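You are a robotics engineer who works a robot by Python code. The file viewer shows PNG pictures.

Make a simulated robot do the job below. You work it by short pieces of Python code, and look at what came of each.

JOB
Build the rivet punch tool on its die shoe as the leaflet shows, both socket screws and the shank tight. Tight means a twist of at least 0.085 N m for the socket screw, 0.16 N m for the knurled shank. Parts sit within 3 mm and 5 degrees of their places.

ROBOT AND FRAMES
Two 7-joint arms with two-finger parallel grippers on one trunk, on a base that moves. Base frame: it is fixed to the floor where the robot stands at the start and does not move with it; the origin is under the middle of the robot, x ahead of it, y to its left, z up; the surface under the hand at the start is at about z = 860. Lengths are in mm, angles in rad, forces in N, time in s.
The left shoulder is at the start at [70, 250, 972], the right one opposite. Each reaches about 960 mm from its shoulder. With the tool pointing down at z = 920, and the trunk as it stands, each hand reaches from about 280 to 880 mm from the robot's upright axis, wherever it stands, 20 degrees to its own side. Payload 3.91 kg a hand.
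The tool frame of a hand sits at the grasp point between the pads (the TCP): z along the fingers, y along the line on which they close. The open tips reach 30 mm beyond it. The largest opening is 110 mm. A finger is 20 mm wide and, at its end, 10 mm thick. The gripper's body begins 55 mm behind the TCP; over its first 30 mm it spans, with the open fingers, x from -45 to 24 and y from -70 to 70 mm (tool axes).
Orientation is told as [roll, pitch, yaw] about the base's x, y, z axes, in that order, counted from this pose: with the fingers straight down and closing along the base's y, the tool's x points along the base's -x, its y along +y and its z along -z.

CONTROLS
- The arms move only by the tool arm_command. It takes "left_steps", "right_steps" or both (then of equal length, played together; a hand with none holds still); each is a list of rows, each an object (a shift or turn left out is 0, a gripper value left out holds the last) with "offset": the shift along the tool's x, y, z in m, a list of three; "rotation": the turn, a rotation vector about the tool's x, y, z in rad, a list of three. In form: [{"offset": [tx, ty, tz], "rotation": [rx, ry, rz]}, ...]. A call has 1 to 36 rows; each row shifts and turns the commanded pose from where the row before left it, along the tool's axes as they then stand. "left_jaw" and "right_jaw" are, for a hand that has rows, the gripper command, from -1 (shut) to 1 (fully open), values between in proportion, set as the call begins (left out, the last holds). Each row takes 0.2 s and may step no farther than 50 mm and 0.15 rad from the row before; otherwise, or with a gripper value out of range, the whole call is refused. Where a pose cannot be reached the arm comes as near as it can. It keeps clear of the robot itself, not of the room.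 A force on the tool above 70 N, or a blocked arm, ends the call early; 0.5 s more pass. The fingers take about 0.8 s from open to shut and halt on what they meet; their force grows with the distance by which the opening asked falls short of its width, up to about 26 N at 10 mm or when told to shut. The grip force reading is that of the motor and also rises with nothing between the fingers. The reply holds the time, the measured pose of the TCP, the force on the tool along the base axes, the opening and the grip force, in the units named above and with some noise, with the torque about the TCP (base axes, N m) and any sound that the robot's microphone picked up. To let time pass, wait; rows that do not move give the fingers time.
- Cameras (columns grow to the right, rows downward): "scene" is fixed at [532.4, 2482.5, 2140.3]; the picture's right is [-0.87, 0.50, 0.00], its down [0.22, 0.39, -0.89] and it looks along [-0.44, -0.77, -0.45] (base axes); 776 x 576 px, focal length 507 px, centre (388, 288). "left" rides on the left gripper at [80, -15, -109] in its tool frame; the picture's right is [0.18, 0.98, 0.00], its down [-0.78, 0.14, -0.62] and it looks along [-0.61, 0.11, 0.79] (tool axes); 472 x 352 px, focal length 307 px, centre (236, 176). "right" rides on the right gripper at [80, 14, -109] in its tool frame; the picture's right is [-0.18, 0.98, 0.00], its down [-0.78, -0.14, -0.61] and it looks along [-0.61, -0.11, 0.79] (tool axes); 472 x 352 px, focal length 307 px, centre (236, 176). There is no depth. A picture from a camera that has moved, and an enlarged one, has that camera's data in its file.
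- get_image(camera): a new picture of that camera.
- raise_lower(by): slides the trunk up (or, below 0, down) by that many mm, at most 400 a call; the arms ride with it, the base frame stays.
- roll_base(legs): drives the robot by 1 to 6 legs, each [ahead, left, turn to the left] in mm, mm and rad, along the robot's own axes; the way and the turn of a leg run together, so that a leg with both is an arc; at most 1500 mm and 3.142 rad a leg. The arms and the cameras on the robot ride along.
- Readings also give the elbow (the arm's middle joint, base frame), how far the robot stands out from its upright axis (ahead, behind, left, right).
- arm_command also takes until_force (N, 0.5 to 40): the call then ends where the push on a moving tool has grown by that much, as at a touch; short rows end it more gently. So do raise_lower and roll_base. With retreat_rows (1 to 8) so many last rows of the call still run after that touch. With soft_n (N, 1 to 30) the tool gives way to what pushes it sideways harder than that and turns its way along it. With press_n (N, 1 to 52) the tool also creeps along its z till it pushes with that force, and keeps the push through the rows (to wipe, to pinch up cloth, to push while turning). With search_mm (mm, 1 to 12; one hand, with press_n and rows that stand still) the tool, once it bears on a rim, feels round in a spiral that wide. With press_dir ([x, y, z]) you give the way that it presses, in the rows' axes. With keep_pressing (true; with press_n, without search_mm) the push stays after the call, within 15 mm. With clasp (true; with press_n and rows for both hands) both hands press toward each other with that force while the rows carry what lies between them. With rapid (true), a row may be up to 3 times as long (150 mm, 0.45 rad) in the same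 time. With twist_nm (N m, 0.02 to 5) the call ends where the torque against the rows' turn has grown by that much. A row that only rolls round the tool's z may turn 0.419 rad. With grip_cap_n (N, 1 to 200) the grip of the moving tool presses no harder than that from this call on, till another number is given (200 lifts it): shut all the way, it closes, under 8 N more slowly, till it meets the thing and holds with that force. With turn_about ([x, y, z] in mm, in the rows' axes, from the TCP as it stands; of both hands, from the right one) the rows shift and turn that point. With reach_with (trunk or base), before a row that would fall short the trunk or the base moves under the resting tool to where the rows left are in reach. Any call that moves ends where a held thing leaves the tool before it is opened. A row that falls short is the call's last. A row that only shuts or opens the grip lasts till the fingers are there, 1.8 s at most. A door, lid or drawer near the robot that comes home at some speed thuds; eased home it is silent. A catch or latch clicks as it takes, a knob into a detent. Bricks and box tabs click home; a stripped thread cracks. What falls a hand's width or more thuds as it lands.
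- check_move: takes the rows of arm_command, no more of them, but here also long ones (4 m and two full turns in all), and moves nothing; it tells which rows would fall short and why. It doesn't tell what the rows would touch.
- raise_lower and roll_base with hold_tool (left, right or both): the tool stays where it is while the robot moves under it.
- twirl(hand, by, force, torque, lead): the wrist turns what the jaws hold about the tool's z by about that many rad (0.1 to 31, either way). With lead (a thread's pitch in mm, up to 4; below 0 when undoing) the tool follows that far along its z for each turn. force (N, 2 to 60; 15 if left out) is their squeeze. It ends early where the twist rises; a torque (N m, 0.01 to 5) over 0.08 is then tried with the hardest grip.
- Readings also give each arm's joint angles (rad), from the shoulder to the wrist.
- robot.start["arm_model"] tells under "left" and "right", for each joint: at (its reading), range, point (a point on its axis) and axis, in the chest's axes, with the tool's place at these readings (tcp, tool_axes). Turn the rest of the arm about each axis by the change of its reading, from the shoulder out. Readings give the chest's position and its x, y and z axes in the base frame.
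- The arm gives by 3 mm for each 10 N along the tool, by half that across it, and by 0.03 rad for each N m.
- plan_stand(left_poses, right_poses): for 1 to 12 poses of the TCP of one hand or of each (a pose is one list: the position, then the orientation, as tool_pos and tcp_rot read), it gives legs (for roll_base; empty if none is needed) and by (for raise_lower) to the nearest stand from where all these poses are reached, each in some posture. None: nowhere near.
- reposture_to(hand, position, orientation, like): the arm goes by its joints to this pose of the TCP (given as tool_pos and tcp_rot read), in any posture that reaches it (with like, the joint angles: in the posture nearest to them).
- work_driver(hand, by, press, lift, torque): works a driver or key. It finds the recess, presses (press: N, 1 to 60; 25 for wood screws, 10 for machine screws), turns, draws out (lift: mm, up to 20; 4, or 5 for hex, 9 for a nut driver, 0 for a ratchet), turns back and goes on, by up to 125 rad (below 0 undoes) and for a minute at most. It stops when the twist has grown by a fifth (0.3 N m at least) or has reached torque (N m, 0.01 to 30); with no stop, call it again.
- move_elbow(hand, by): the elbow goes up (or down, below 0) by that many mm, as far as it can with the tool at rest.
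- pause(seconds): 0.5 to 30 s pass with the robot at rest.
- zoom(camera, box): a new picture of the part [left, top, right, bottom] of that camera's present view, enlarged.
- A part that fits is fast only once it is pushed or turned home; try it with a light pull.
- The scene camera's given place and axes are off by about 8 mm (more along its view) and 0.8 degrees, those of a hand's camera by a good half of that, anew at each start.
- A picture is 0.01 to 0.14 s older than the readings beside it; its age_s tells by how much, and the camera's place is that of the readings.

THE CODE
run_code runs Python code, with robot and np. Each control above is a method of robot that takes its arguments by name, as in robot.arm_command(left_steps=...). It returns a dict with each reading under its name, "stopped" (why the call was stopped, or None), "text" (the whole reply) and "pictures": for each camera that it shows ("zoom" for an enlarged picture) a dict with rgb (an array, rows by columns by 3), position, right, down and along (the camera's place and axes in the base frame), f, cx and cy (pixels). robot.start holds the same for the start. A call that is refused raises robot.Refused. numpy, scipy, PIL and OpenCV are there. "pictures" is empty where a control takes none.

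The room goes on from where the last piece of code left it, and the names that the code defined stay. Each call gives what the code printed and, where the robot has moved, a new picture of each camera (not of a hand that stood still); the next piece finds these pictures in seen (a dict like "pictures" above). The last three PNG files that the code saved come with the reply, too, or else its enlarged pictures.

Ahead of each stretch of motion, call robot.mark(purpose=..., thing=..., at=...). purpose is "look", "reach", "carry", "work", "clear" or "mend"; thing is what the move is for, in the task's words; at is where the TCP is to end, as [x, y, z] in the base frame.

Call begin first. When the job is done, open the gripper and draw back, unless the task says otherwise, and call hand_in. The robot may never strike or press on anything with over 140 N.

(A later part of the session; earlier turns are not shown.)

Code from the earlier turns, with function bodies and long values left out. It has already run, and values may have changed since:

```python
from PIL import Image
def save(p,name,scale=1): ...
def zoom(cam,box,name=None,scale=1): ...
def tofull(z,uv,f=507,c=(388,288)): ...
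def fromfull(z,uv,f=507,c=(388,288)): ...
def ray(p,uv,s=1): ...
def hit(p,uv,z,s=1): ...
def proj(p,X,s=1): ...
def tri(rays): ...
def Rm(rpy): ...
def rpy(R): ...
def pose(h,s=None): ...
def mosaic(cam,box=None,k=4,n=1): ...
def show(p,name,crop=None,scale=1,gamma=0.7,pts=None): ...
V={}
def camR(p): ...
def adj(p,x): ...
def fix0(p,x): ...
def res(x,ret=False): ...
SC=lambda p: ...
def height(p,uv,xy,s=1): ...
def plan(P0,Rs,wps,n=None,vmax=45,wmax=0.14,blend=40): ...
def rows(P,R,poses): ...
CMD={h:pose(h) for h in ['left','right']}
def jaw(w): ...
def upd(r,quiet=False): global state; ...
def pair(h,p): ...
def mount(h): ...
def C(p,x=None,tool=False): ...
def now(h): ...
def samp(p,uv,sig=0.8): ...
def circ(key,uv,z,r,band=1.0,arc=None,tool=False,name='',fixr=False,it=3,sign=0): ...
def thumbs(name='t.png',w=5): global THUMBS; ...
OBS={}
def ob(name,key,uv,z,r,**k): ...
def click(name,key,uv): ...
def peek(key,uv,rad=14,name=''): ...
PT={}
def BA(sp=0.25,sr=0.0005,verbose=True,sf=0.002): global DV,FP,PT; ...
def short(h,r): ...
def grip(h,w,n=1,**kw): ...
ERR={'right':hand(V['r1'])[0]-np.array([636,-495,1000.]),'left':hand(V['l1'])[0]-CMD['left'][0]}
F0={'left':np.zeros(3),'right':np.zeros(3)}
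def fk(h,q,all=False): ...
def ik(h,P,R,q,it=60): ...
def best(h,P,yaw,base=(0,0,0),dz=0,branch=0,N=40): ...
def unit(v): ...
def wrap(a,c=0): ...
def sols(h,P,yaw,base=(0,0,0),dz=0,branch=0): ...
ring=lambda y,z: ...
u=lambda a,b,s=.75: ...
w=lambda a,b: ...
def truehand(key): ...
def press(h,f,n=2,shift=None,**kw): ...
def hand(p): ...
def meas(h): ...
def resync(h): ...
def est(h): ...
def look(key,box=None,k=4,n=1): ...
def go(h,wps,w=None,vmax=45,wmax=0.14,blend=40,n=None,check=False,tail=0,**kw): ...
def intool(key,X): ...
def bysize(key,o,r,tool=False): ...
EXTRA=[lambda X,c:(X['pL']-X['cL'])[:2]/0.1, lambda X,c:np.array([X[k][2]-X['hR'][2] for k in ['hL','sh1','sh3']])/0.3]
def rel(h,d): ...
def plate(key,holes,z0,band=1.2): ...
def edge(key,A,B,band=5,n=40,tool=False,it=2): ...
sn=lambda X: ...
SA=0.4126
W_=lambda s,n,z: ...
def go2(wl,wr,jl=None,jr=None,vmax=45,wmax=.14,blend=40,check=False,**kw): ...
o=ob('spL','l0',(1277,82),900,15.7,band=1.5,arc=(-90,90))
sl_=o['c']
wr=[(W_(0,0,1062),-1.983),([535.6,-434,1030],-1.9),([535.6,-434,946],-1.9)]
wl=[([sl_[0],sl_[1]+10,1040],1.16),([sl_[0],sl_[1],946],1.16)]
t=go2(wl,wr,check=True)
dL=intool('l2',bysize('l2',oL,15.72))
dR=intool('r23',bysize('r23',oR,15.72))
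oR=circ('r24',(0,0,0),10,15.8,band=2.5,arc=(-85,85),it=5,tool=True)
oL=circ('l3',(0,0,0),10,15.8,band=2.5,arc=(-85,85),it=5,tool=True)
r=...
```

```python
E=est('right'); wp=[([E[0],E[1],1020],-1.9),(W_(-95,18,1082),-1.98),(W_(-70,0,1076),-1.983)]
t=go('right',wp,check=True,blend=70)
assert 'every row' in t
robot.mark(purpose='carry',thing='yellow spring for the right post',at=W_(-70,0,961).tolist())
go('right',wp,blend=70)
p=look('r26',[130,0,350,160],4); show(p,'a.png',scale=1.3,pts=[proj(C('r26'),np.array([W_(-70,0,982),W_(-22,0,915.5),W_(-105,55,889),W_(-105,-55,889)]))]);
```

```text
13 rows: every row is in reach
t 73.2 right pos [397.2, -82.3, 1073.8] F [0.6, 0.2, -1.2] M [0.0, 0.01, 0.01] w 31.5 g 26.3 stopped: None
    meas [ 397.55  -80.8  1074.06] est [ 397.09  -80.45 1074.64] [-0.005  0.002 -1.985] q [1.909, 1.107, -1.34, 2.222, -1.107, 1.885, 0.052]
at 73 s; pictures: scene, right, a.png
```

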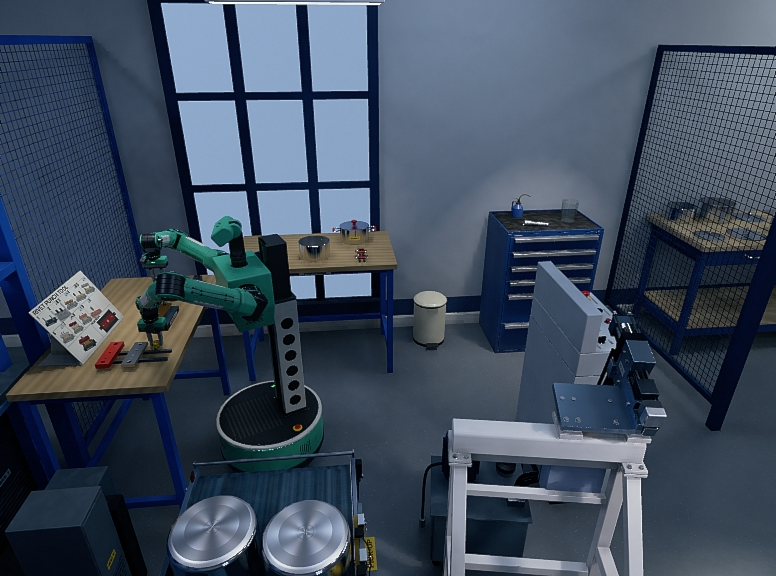

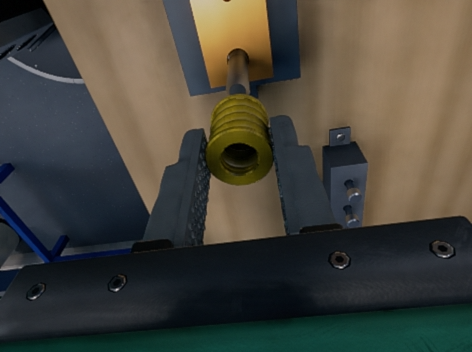

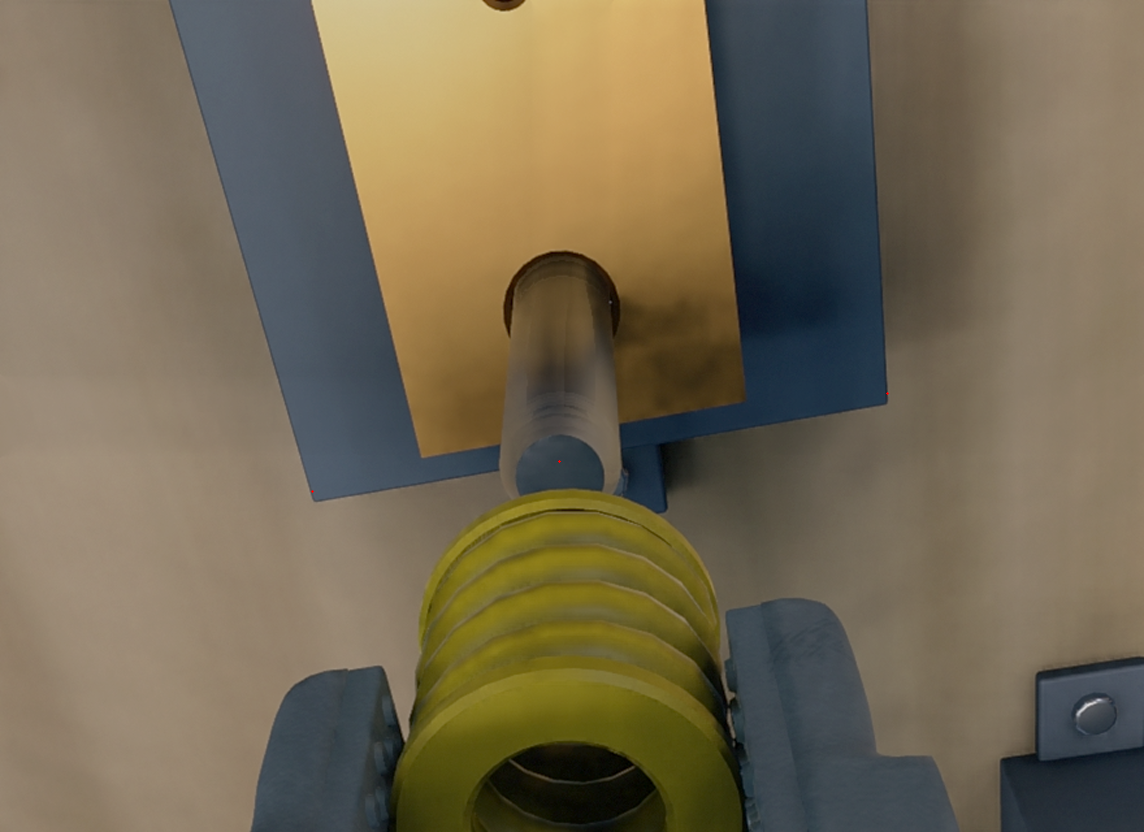

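```python
o=ob('pR','r26',u(560,479,1.3),982.5,5.8,band=.6,arc=(75,285)); o2=circ('r26',u(562,309,1.3),915.4,9.5,band=.6,arc=(70,290))
print(sn(o['c']),sn(o2['c']),sn(hit(C('r26'),u(314,502,1.3),889)),sn(hit(C('r26'),u(888,404,1.3),889)))
click('sh2','r26',u(314,502,1.3)); click('sh1','r26',u(888,404,1.3))
look('r26b',[310,120,390,232],6)
o3=circ('r26',(0,0,0),45.5,15.9,band=1.2,arc=(100,260),tool=True,it=4)
c=o['c']*.7+o2['c']*.3-CMD['right'][1]@[-.2,0,0]
r=go('right',[([c[0],c[1],1040],-1.983),([c[0],c[1],955],-1.983)],vmax=8,blend=8,until_force=7)
thumbs()
```

```text
r26 pR c [394.935 -81.32  982.5  ] r 5.79 mad 0.018
r26  c [395.088 -81.158 915.4  ] r 9.53 mad 0.017
[-71.991  -0.324 982.5  ] [-71.782  -0.249 915.4  ] [-107.018  -55.301  889.   ] [-106.998   54.942  889.   ]
r26  c [-0.573 -0.02  45.5  ] r 16.07 mad 0.018
t 78.8 right pos [395.4, -80.2, 962.4] F [-0.5, -0.8, 1.0] M [-0.04, -0.04, 0.0] w 31.5 g 25.3 stopped: stopped in row 17 (right hand): the force on the tool changed by as much as was asked; the commanded pose now lies on the row's line, as far along as the tool got
    ["stopped in row 17 (right hand): the force on the tool changed by as much as was asked; the commanded pose now lies on the row's line, as far along as the tool got"]
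    meas [395.28 -80.58 962.7 ] est [395.06 -81.09 962.69] [-0.004  0.002 -1.986] q [1.716, 1.182, -1.454, 2.356, -1.353, 1.705, 0.037]
at 79 s; pictures: scene, right, t.png
```

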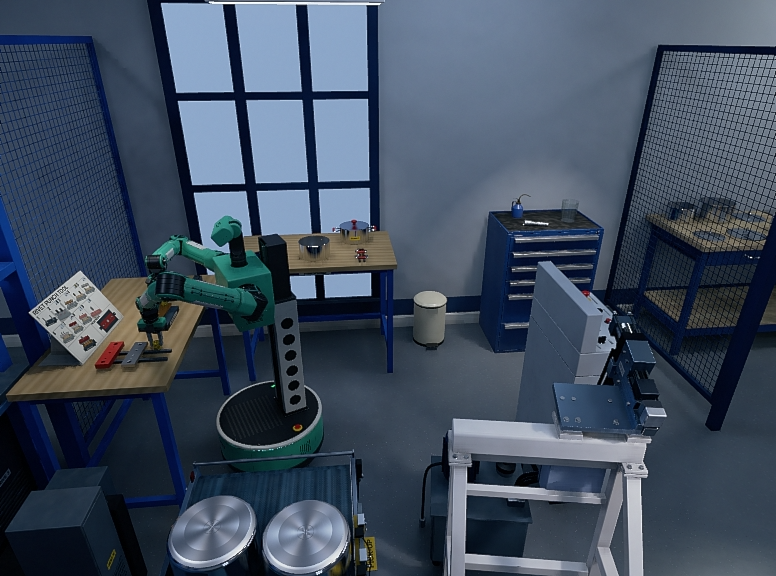

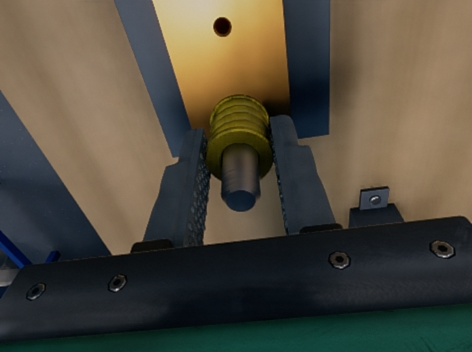

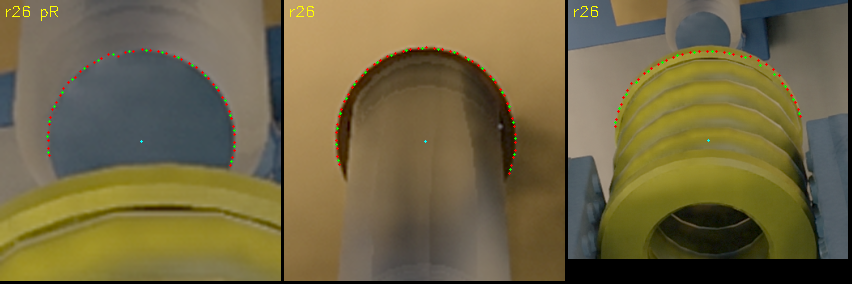

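```python
E=est('right')
p1=hit(C('r0b'),(817/2,254/2),935.5); print(p1)
wr=[([E[0],E[1],1040],-1.983),([p1[0],p1[1],1040],-1.983),([p1[0],p1[1],985],-1.983)]
EL=est('left'); wl=[([EL[0],EL[1],1075],1.16),(W_(70,0,1084),1.158)]
t=go2(wl,wr,check=True,blend=35,vmax=40)
a=plan(*CMD['left'],wl,n=11,blend=35); b=plan(*CMD['right'],wr,n=11,blend=35)
print([round(float(np.linalg.norm((P+R@[80,-15,-109])-(Q+S@[80,15,-109])))) for (P,R),(Q,S) in zip(a,b)])
assert 'every row' in t
robot.mark(purpose='clear',thing='yellow spring on the right post',at=[p1[0],p1[1],985])
grip('right',44)
robot.mark(purpose='carry',thing='yellow spring for the left post',at=W_(70,0,962).tolist())
go2(wl,wr,blend=35,vmax=40)
p=look('l5'); show(p,'a.png',scale=.75,pts=[proj(C('l5'),np.array([W_(70,0,988.4),W_(22,0,915.5),W_(105,55,889),W_(105,-55,889)]))])
p=look('r27',[160,40,320,240],6); show(p,'b.png');
```

```text
[ 423.412 -266.451  935.5  ]
11 rows: every row is in reach
[190, 188, 195, 220, 243, 240, 234, 229, 218, 204, 199]
t 79.3 right pos [394.0, -81.1, 962.4] F [-0.3, 0.1, 0.5] M [0.01, 0.0, 0.03] w 44.3 g 0.1 stopped: None
t 82.1 left pos [449.2, 49.9, 1084.6] F [0.4, 0.5, -0.8] M [-0.05, 0.0, 0.0] w 30.9 g 26.3 stopped: None
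    meas [ 450.66   49.84 1085.25] est [ 451.12   49.47 1084.87] [0.    0.002 1.159] q [2.356, -0.065, -1.89, 1.529, -0.744, 1.328, -0.628]
t 82.1 right pos [423.4, -267.1, 985.1] F [0.1, 0.4, 0.4] M [-0.01, -0.03, -0.01] w 44.3 g 0.0 stopped: None
    meas [ 422.81 -266.62  985.1 ] est [ 422.99 -266.57  985.07] [-0.004  0.    -1.986] q [1.723, 1.51, -1.424, 2.087, -1.412, 1.826, -0.557]
at 82 s; pictures: scene, right, left, a.png, b.png
```

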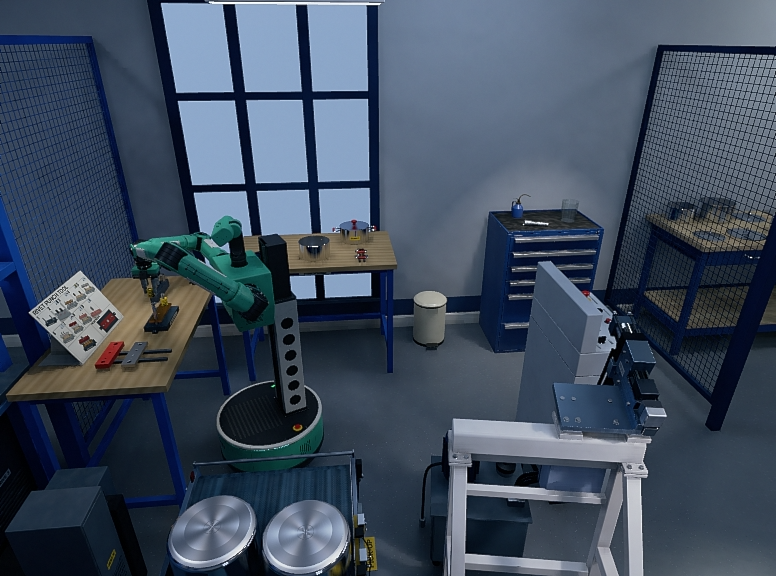

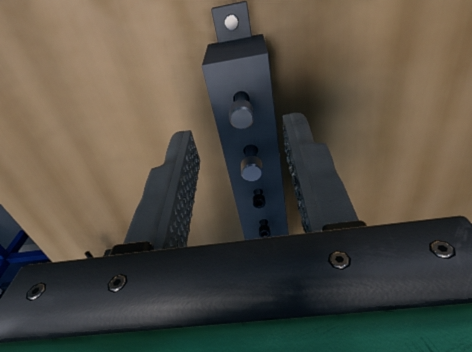

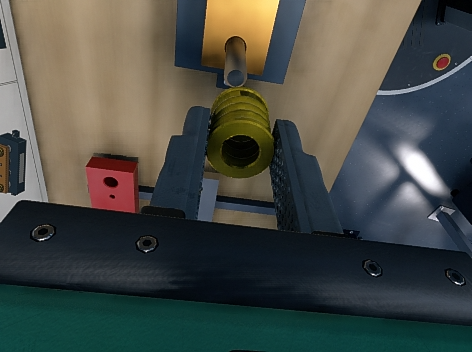

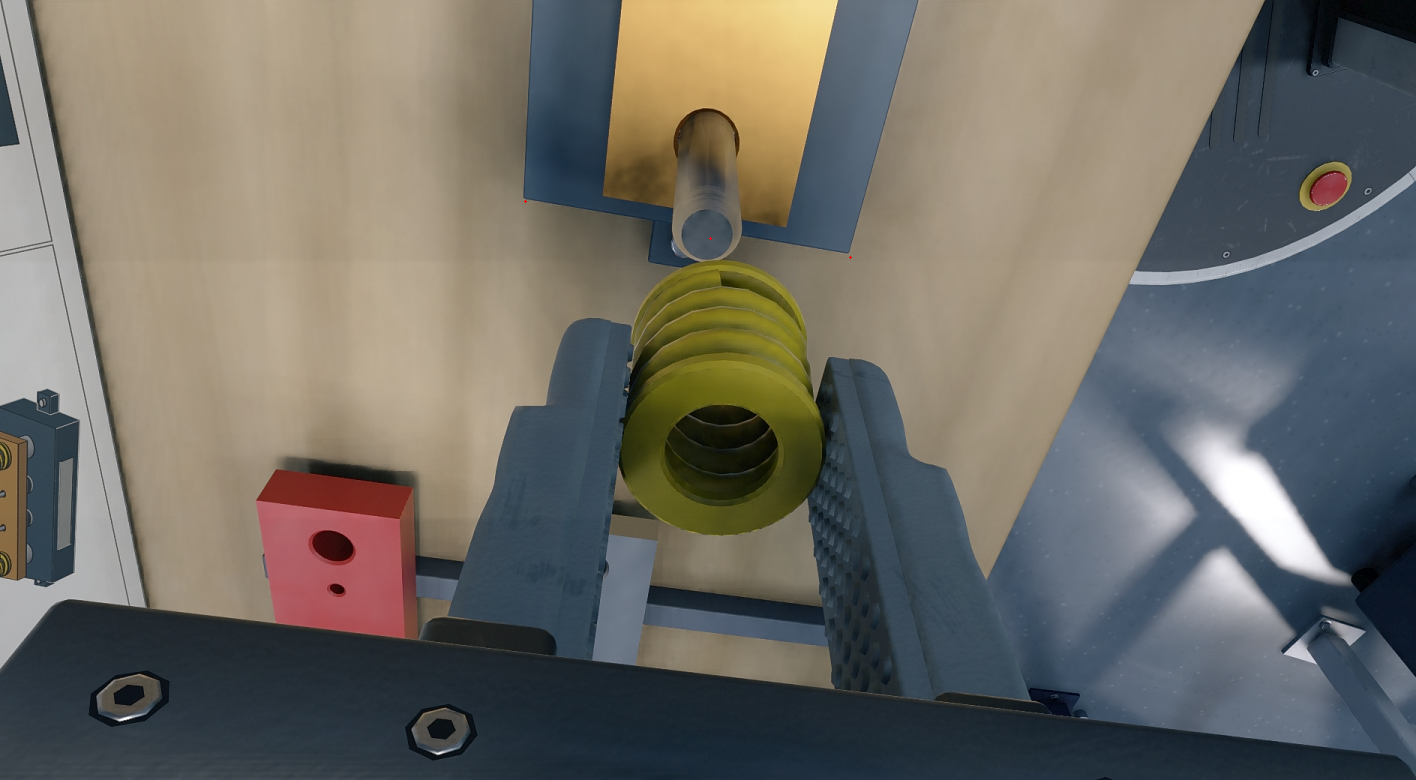

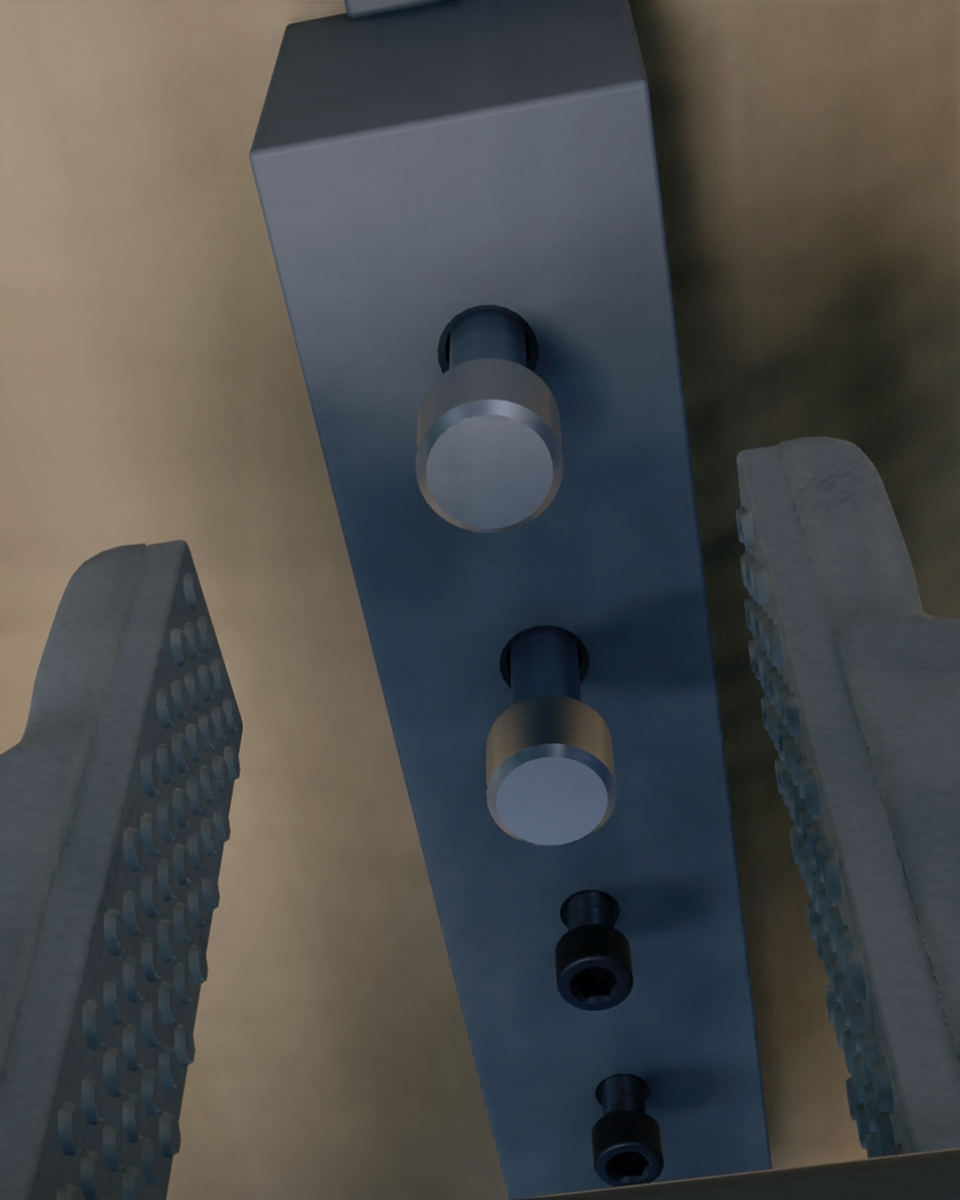

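```python
o=ob('pL','l5',u(707,234),988.4,5.8,band=.6); o2=circ('l5',u(707,141),915.4,9.5,band=.6,arc=(70,290))
print(sn(o['c']),sn(o2['c']),sn(hit(C('l5'),u(524,199),889)),sn(hit(C('l5'),u(850,253),889)))
click('sh4','l5',u(524,199)); click('sh3','l5',u(850,253)); click('sh4','l0',(868,84.5))
ob('rR','l5',u(332,548),897,9.5,band=.7); ob('rR','l0',(1002,363),897,9.5,band=.6)
for k,key,uv in [('rc2','l5',u(257,500)),('rc3','l5',u(401,518)),('gc3','l5',u(656,541))]: click(k,key,uv); peek(key,uv,name=k)
o3=circ('l5',(0,0,0),45.5,15.9,band=1.2,arc=(100,260),tool=True,it=4)
c=o['c']*.7+o2['c']*.3-CMD['left'][1]@[-.5,0,0]
assert np.linalg.norm(sn(c)[:2]-[70,0])<3
r=go('left',[([c[0],c[1],1046],1.158),([c[0],c[1],955],1.158)],vmax=8,blend=8,until_force=7)
thumbs()
```

```text
l5 pL c [452.839  47.684 988.4  ] r 5.78 mad 0.010
l5  c [452.875  47.976 915.4  ] r 9.52 mad 0.016
[ 69.406   0.991 988.4  ] [ 69.688   0.907 915.4  ] [104.192  55.508 889.   ] [103.509 -54.537 889.   ]
l5 rR c [642.958 171.848 897.   ] r 9.46 mad 0.041
l0 rR c [644.12 172.96 897.  ] r 9.28 mad 0.056
l5  c [ 0.252 -0.07  45.5  ] r 15.57 mad 0.037
t 87.3 left pos [452.9, 46.6, 976.0] F [-0.5, 2.9, -1.6] M [0.02, 0.01, 0.02] w 30.7 g 26.0 stopped: stopped in row 16 (left hand): the force on the tool changed by as much as was asked; the commanded pose now lies on the row's line, as far along as the tool got
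    ["stopped in row 16 (left hand): the force on the tool changed by as much as was asked; the commanded pose now lies on the row's line, as far along as the tool got"]
    meas [452.6   46.08 975.77] est [452.65  47.31 975.74] [0.001 0.001 1.159] q [2.241, -0.117, -1.995, 1.625, -0.857, 1.133, -0.555]
at 87 s; pictures: scene, left, t.png
```

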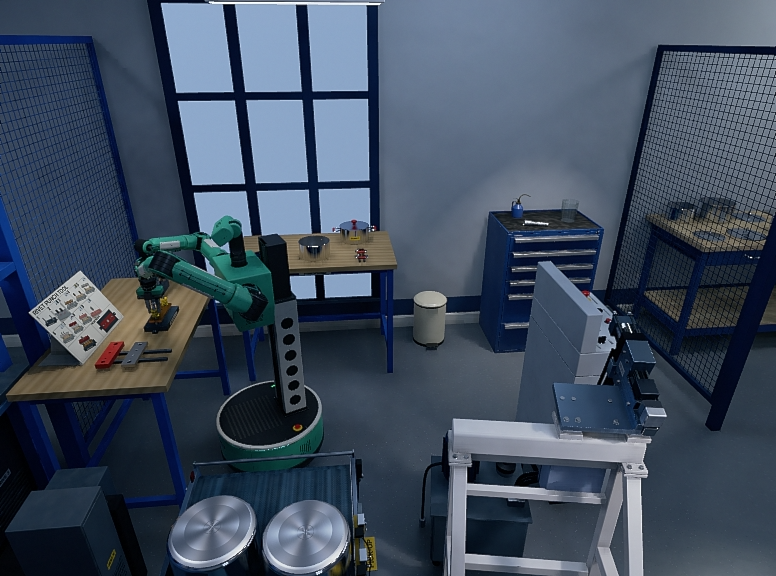

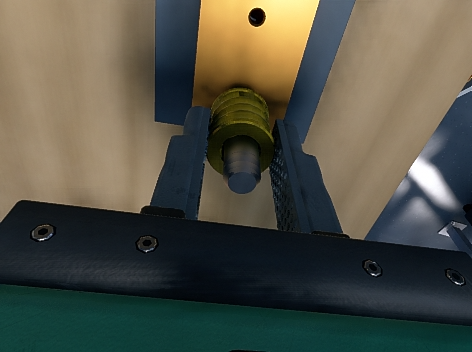

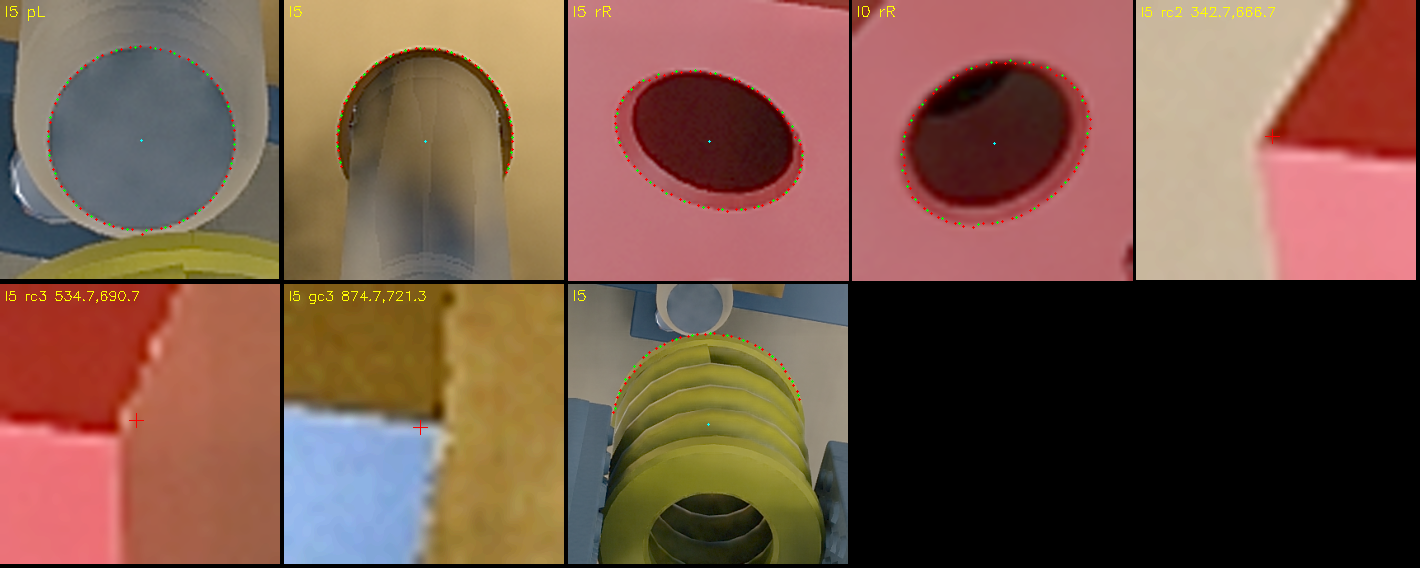

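```python
for k,key,uv in [('rc2','l5',(341,667.5)),('rc3','l5',(533,692)),('gc3','l5',(876.8,720.8))]: click(k,key,uv)
E=est('left')+[-.3,1.3,0]
r=go('left',[([E[0],E[1],973],1.158),([E[0],E[1],957],1.158)],vmax=5,blend=1,until_force=8)
BA(sp=1.0,sr=.0015,verbose=['hL','hR','pL','pR','sh1','sh2','sh3','sh4','gR','gL','gc','gc2','gc3','rc','rR'])
for k in ['pL','pR','hL','hR','sh1','sh2','sh3','sh4','gL','gR','rR','rc']: print(k,sn(PT[k]).round(2))
```

```text
t 89.1 left pos [451.8, 45.8, 963.3] F [-1.1, 1.8, -0.3] M [0.01, 0.03, -0.01] w 30.7 g 25.8 stopped: stopped in row 6 (left hand): the force on the tool changed by as much as was asked; the commanded pose now lies on the row's line, as far along as the tool got
    ["stopped in row 6 (left hand): the force on the tool changed by as much as was asked; the commanded pose now lies on the row's line, as far along as the tool got"]
    meas [452.61  45.42 963.19] est [452.35  48.61 963.18] [0.001 0.001 1.157] q [2.224, -0.124, -2.007, 1.634, -0.874, 1.112, -0.545]
cost 29.5 finger [ 9.639  0.629 27.536] [0.054 0.115 1.584]
right [ 3.542 -0.872 -2.4    0.536 -1.445  2.261  0.238] sd [1.3 1.8 1.2 0.4 0.2 1.6 1.7]
left [-0.361 -2.922  8.293 -3.795 -0.748  1.01   0.086] sd [1.6 2.3 1.3 0.4 0.3 1.6 1.7]
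fing [0.15, 0.13, 0.08, 0.2, 0.03, 0.05, 0.07, 0.03, 0.03, 0.08, 0.13, 0.1, 0.12, 0.02]
gL [602.92 341.92 888.73] {'l0': 0.19, 'l1': 0.03}
gR [546.57 213.85 890.  ] {'l0': 0.25, 'l2': 0.02}
rR [643.17 172.35 897.44] {'l0': 0.12, 'l5': 0.08}
gc [636.06 348.41 890.6 ] {'l0': 0.16, 'l1': 0.09}
rc [680.98 328.87 898.33] {'l0': 0.12, 'l1': 0.07}
hL [432.78   4.36 889.3 ] {'r7': 0.02, 'r8': 0.02}
hR [415.19 -35.97 889.21] {'r7': 0.07, 'r15': 0.28, 'r16': 0.18}
pL [452.06  48.4  988.43] {'r7': 0.09, 'r8f': 0.03, 'r9f': 0.08, 'r15': 0.12, 'l5': 0.15}
sh1 [ 432.4  -133.83  889.02] {'r7': 0.04, 'r8f': 0.03, 'r15': 0.11, 'r26': 0.14}
sh2 [331.63 -90.02 888.8 ] {'r7': 0.02, 'r26': 0.02}
sh3 [415.71 102.33 888.99] {'r8f': 0.09, 'r15': 0.16, 'l5': 0.27}
pR [395.96 -80.   982.63] {'r15': 0.05, 'r26': 0.06}
gc2 [564.37 184.38 889.85] {'l2': 0.04, 'l0': 0.11}
gc3 [512.84 206.74 890.02] {'l2': 0.05, 'l0': 0.29, 'l5': 0.12}
sh4 [515.33  57.29 893.3 ] {'l5': 0.01, 'l0': 0.02}
pL [ 69.75  -0.01 988.43]
pR [-70.37   0.08 982.63]
hL [ 21.67  -0.01 889.3 ]
hR [-22.32   0.04 889.21]
sh1 [-105.07   55.05  889.02]
sh2 [-105.35  -54.83  888.8 ]
sh3 [104.57 -54.93 888.99]
sh4 [103.26  54.39 893.3 ]
gL [399.13  20.49 888.73]
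gR [259.21  20.22 890.  ]
rR [259.94 125.36 897.44]
rc [418.48  97.23 898.33]
at 89 s; pictures: scene, left
```

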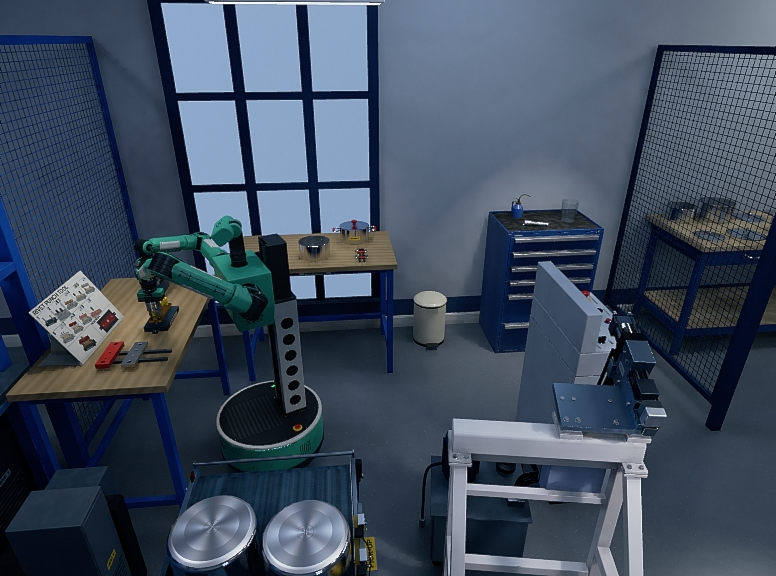

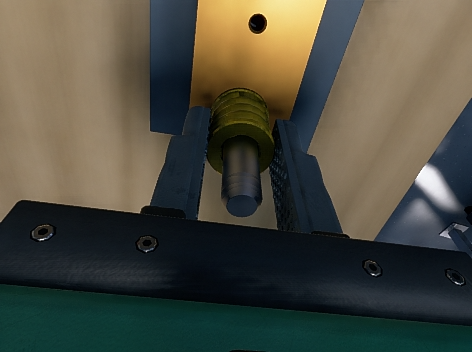

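```python
E=est('left'); gc_=(PT['gL']+PT['gR'])/2; gy=np.arctan2(*(PT['gL']-PT['gR'])[1::-1]); print(gc_,gy)
wp=[([E[0],E[1],1045],1.158),([gc_[0],gc_[1],1030],gy),([gc_[0],gc_[1],950],gy)]
t=go('left',wp,check=True,blend=35); assert 'every row' in t
robot.mark(purpose='clear',thing='yellow spring on the left post',at=[E[0],E[1],1045])
grip('left',80)
robot.mark(purpose='reach',thing='grey punch plate',at=[gc_[0],gc_[1],902])
go('left',wp,blend=35)
p=look('l6'); show(p,'a.png',scale=.75,pts=[proj(C('l6'),np.array([PT[k] for k in ['gL','gsL','gsR','gpL','gc','rc']]))]);
```

```text
[574.744 277.886 889.364] 1.156252693080521
11 rows: every row is in reach
t 89.8 left pos [451.8, 45.8, 963.4] F [0.4, 0.4, -0.2] M [0.0, -0.01, -0.04] w 79.8 g 0.0 stopped: None
t 92.4 left pos [572.2, 274.9, 950.1] F [-1.2, -1.0, -0.2] M [-0.02, 0.0, 0.01] w 79.8 g 0.1 stopped: None
    meas [572.93 274.69 950.93] est [573.47 275.65 950.65] [0.002 0.001 1.157] q [2.155, 0.361, -2.168, 1.724, -1.045, 1.176, -0.895]
at 92 s; pictures: scene, left, a.png
```

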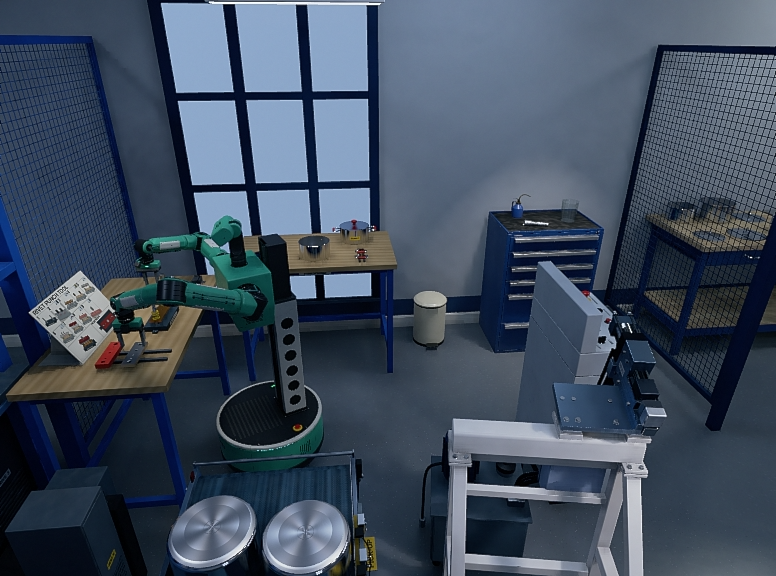

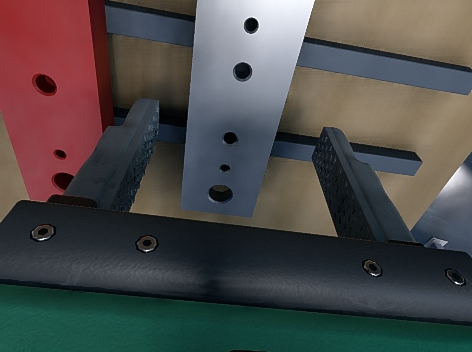

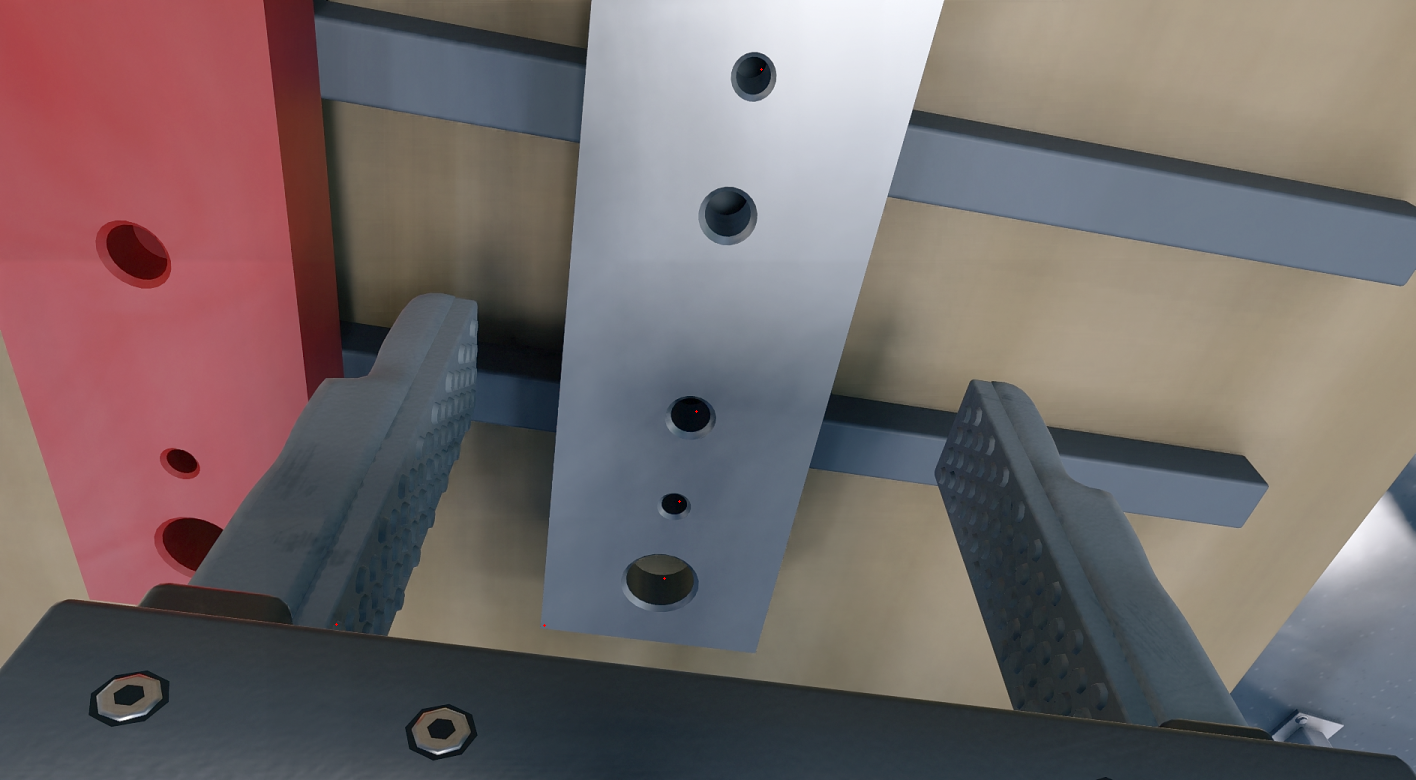

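```python
os_=[ob(k,'l6',u(*uv),889.3,r_,band=.5) for k,uv,r_ in [('gsR',(753,76),3.85),('gpR',(728,216),5.4),('gpL',(690,418),5.4),('gsL',(674,506),3.85),('gL',(660,583),9.5)]]
ob('rC','l6',u(133,254),897.5,6.5,band=.6); ob('rsL','l6',u(180,463),897.5,4,band=.6)
print([sn(o['c']).round(2) for o in os_])
sc_=92/np.linalg.norm(os_[1]['c']-os_[4]['c']); cam=C('l6')['position']; Q=[cam+(o['c']-cam)*sc_ for o in os_]
g=(Q[1]+Q[2])/2; print(g,sc_,np.arctan2(*(Q[4]-Q[0])[1::-1]),rpy(V['l6']['hand'][1]))
assert np.linalg.norm(g-gc_)<4
r=go('left',[([g[0],g[1],930],gy),([g[0],g[1],901],gy)],vmax=15,blend=8,until_force=5)
look('l7',[170,20,320,235],3); c_,a_=plate('l7',[(46,3.85),(22,5.4),(-22,5.4)],12,band=1.5)
if not r['stopped'] and np.linalg.norm(c_[:2])<2:
    r=grip('left',0); look('l8',[170,20,320,235],3); plate('l8',[(46,3.85),(22,5.4),(-22,5.4)],c_[2],band=1.2); show(V['l8'],'a.png')
thumbs()
```

```text
l6 gsR c [557.888 236.796 889.3  ] r 3.84 mad 0.009
l6 gpR c [567.517 258.773 889.3  ] r 5.44 mad 0.011
l6 gpL c [585.128 299.029 889.3  ] r 5.44 mad 0.014
l6 gsL c [594.758 320.992 889.3  ] r 3.84 mad 0.024
l6 gL c [604.352 342.885 889.3  ] r 9.50 mad 0.020
l6 rC c [672.553 236.861 897.5  ] r 6.34 mad 0.013
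l6 rsL c [690.953 278.986 897.5  ] r 3.96 mad 0.025
[array([284.77,  21.39, 889.3 ]), array([308.77,  21.4 , 889.3 ]), array([352.71,  21.39, 889.3 ]), array([376.69,  21.41, 889.3 ]), array([400.59,  21.42, 889.3 ])]
[576.359 279.053 888.976] 1.0019152833818032 1.1579878479771892 [0.002 0.001 1.157]
t 94.8 left pos [576.2, 280.1, 902.0] F [-0.7, -0.1, -0.4] M [-0.02, 0.02, 0.0] w 79.8 g 0.0 stopped: None
    meas [577.12 279.71 902.09] est [576.55 279.22 901.27] [0.002 0.001 1.157] q [2.093, 0.349, -2.217, 1.726, -1.101, 1.098, -0.885]
l7  c [47.182  0.027 12.   ] r 4.09 mad 0.351
l7  c [22.053 -0.346 12.   ] r 5.07 mad 0.227
l7  c [-21.476  -0.389  12.   ] r 5.13 mad 0.202
plate centre in tool [ 1.461 -0.398 10.849] angle 0.006056128909504363 radii [np.float64(4.05), np.float64(5.03), np.float64(5.08)]
t 95.9 left pos [576.1, 279.7, 902.2] F [-2.1, 2.0, 0.6] M [0.09, 0.21, -0.05] w 55.8 g 25.7 stopped: None
l8  c [45.061  0.595 10.849] r 4.24 mad 0.138
l8  c [20.933  0.527 10.849] r 5.53 mad 0.297
l8  c [-21.51    0.246  10.849] r 4.46 mad 0.263
plate centre in tool [-1.606  0.694 13.397] angle 0.005236486934160397 radii [np.float64(4.33), np.float64(5.65), np.float64(4.55)]
at 96 s; pictures: scene, left, a.png, t.png
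```

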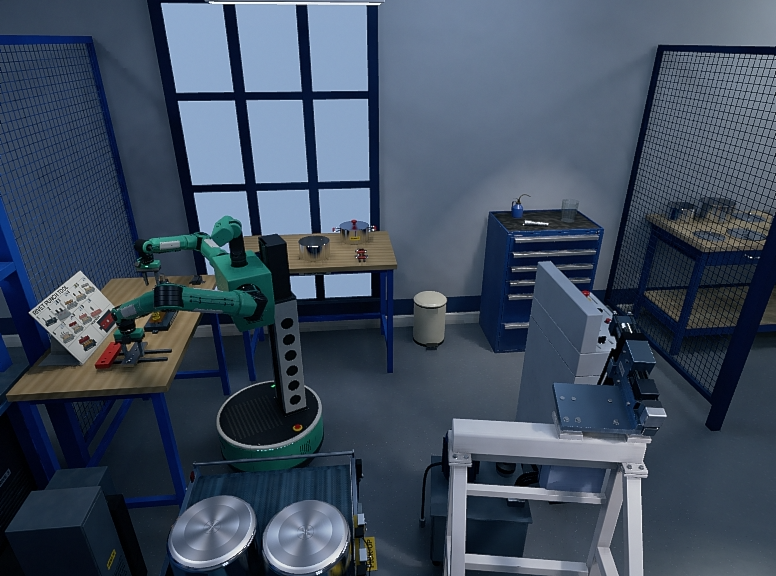

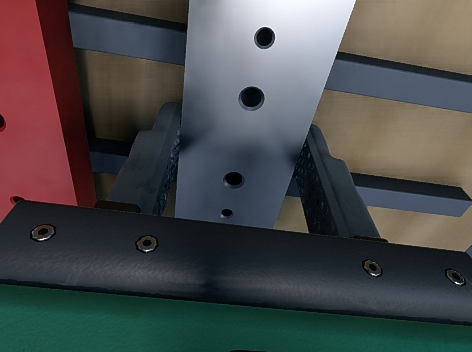

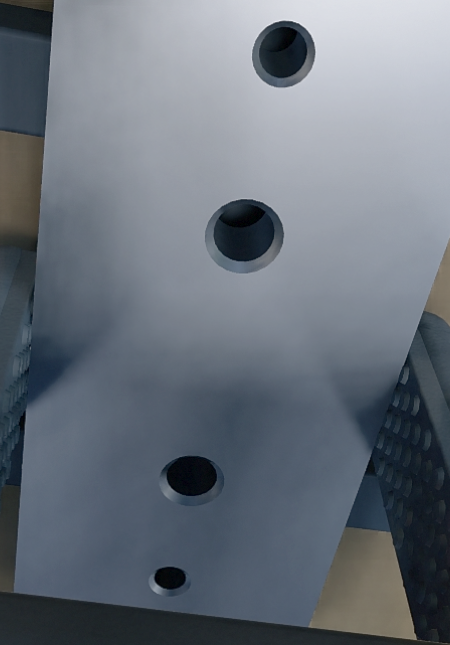

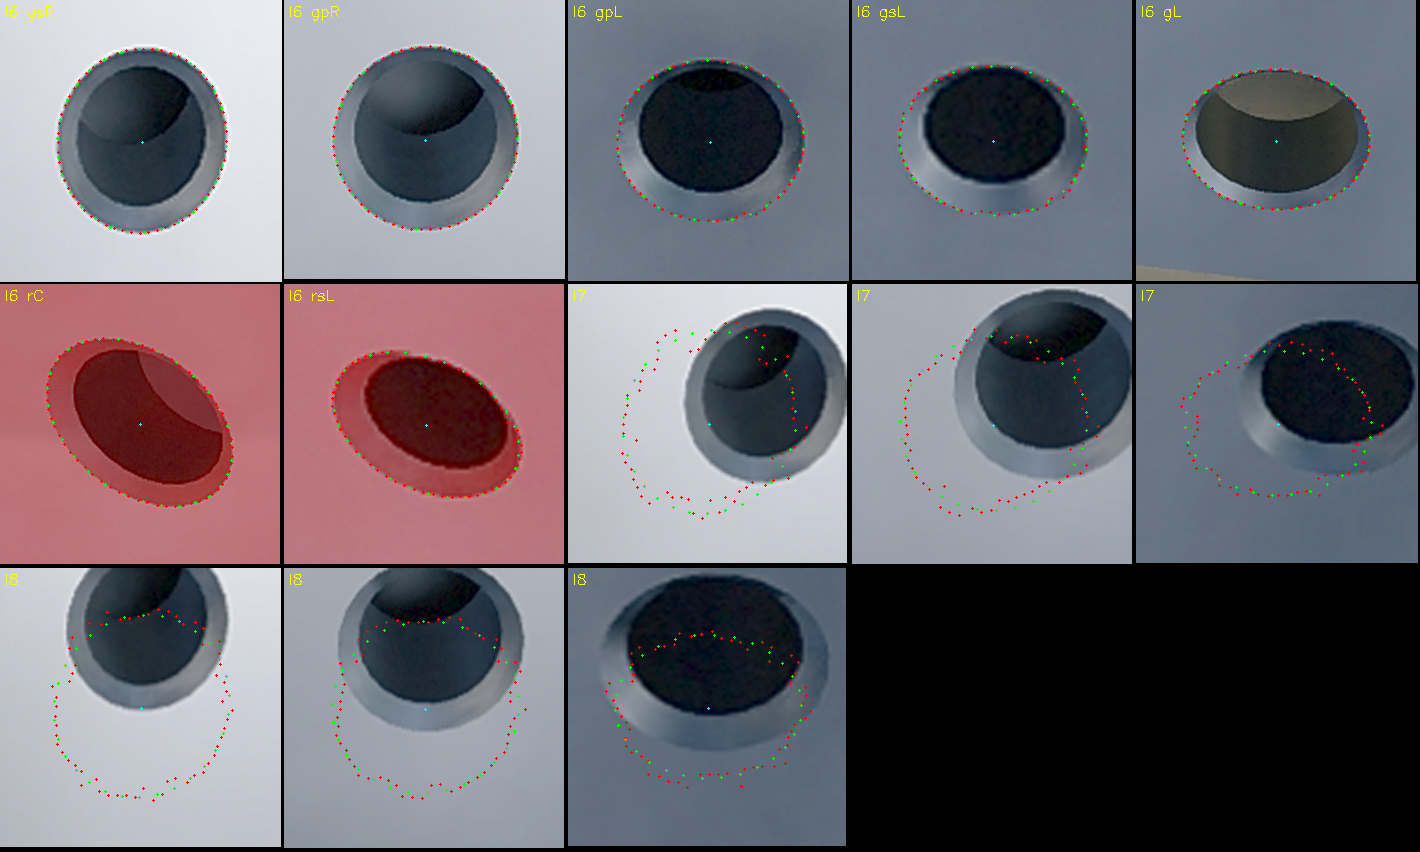

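```python
def plate2(key,holes,z0,band=.5):
    cam=C(key,tool=True)['position']
    os_=[circ(key,uv,z0,r,band=band,it=4,tool=True) for x,r,uv in holes]
    s=abs(holes[0][0]-holes[-1][0])/np.linalg.norm(os_[0]['c']-os_[-1]['c'])
    Q=[cam+(o['c']-cam)*s for o in os_]; d=unit(Q[0]-Q[-1]); c=Q[0]-d*holes[0][0]
    print('plate centre in tool',c,'angle %.4f'%np.arctan2(d[1],d[0]),'radii',[round(o['r']*s,2) for o in os_],'x',[round((q-c)@d,2) for q in Q]); return c,np.arctan2(d[1],d[0])
GH=[(46,3.85,(283.5,54)),(22,5.44,(244.5,236)),(-22,5.44,(191.5,481)),(-46,3.85,(169.5,582))]
c_,a_=plate2('l8',GH,14); thumbs()
```

```text
l8  c [48.014  0.424 14.   ] r 3.91 mad 0.010
l8  c [23.519  0.438 14.   ] r 5.54 mad 0.010
l8  c [-21.355   0.489  14.   ] r 5.55 mad 0.031
l8  c [-45.88    0.483  14.   ] r 3.89 mad 0.025
plate centre in tool [ 2.583  0.137 11.539] angle -0.0006 radii [np.float64(3.83), np.float64(5.43), np.float64(5.43), np.float64(3.81)] x [np.float64(46.0), np.float64(22.0), np.float64(-21.97), np.float64(-46.0)]
at 96 s; pictures: t.png
```

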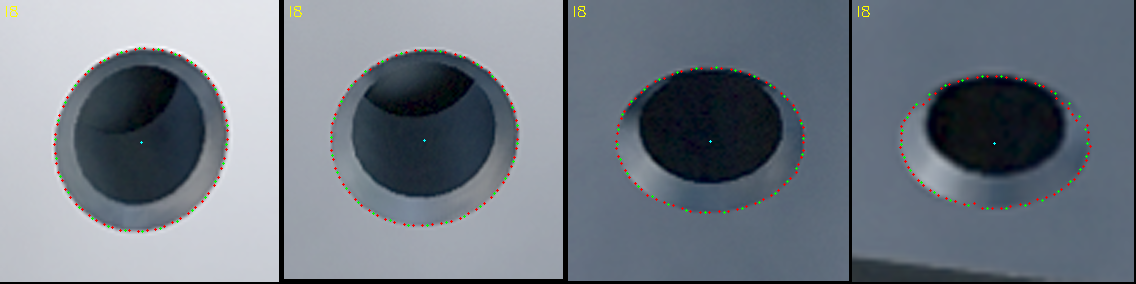

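```python
E=est('left'); YL=np.pi/2-SA
wp=[([E[0],E[1],1030],gy),(W_(40,2,1046),YL),(W_(2.3,0,1030),YL)]
t=go('left',wp,check=True,blend=60,vmax=38); assert 'every row' in t
robot.mark(purpose='carry',thing='grey punch plate',at=W_(2.3,0,979).tolist())
r=go('left',wp,blend=60,vmax=38)
ERR['left']=meas('left')[0]-CMD['left'][0]
click('lT','l0',(750,377)); click('lT','l5',u(52,244)); XT=tri([ray(adj(C(k),DV[k]),OBS['lT'][k]['uv']) for k in ['l0','l5']]); print(XT,sn(XT[0]))
p=look('l9'); show(p,'a.png',scale=.75,pts=[proj(C('l9'),XT[0])])
for k in ['l0','l5']: peek(k,OBS['lT'][k]['uv'])
peek('l9',proj(C('l9'),XT[0])); thumbs()
a=zoom('scene',[105,255,235,352]); show(a,'b.png',scale=1.5);
```

```text
14 rows: every row is in reach
t 99.2 left pos [425.6, -11.3, 1029.4] F [-0.2, -0.5, -9.8] M [0.04, 0.01, 0.04] w 55.8 g 26.2 stopped: None
    meas [ 425.89  -12.68 1029.65] est [ 425.02  -13.39 1030.  ] [-0.     0.001  1.156] q [2.297, -0.222, -1.888, 1.482, -0.778, 1.25, -0.536]
(array([687.357,  36.362, 875.745]), [0.79, 0.79]) [153.074 220.369 875.745]
at 99 s; pictures: scene, left, a.png, t.png, b.png
```

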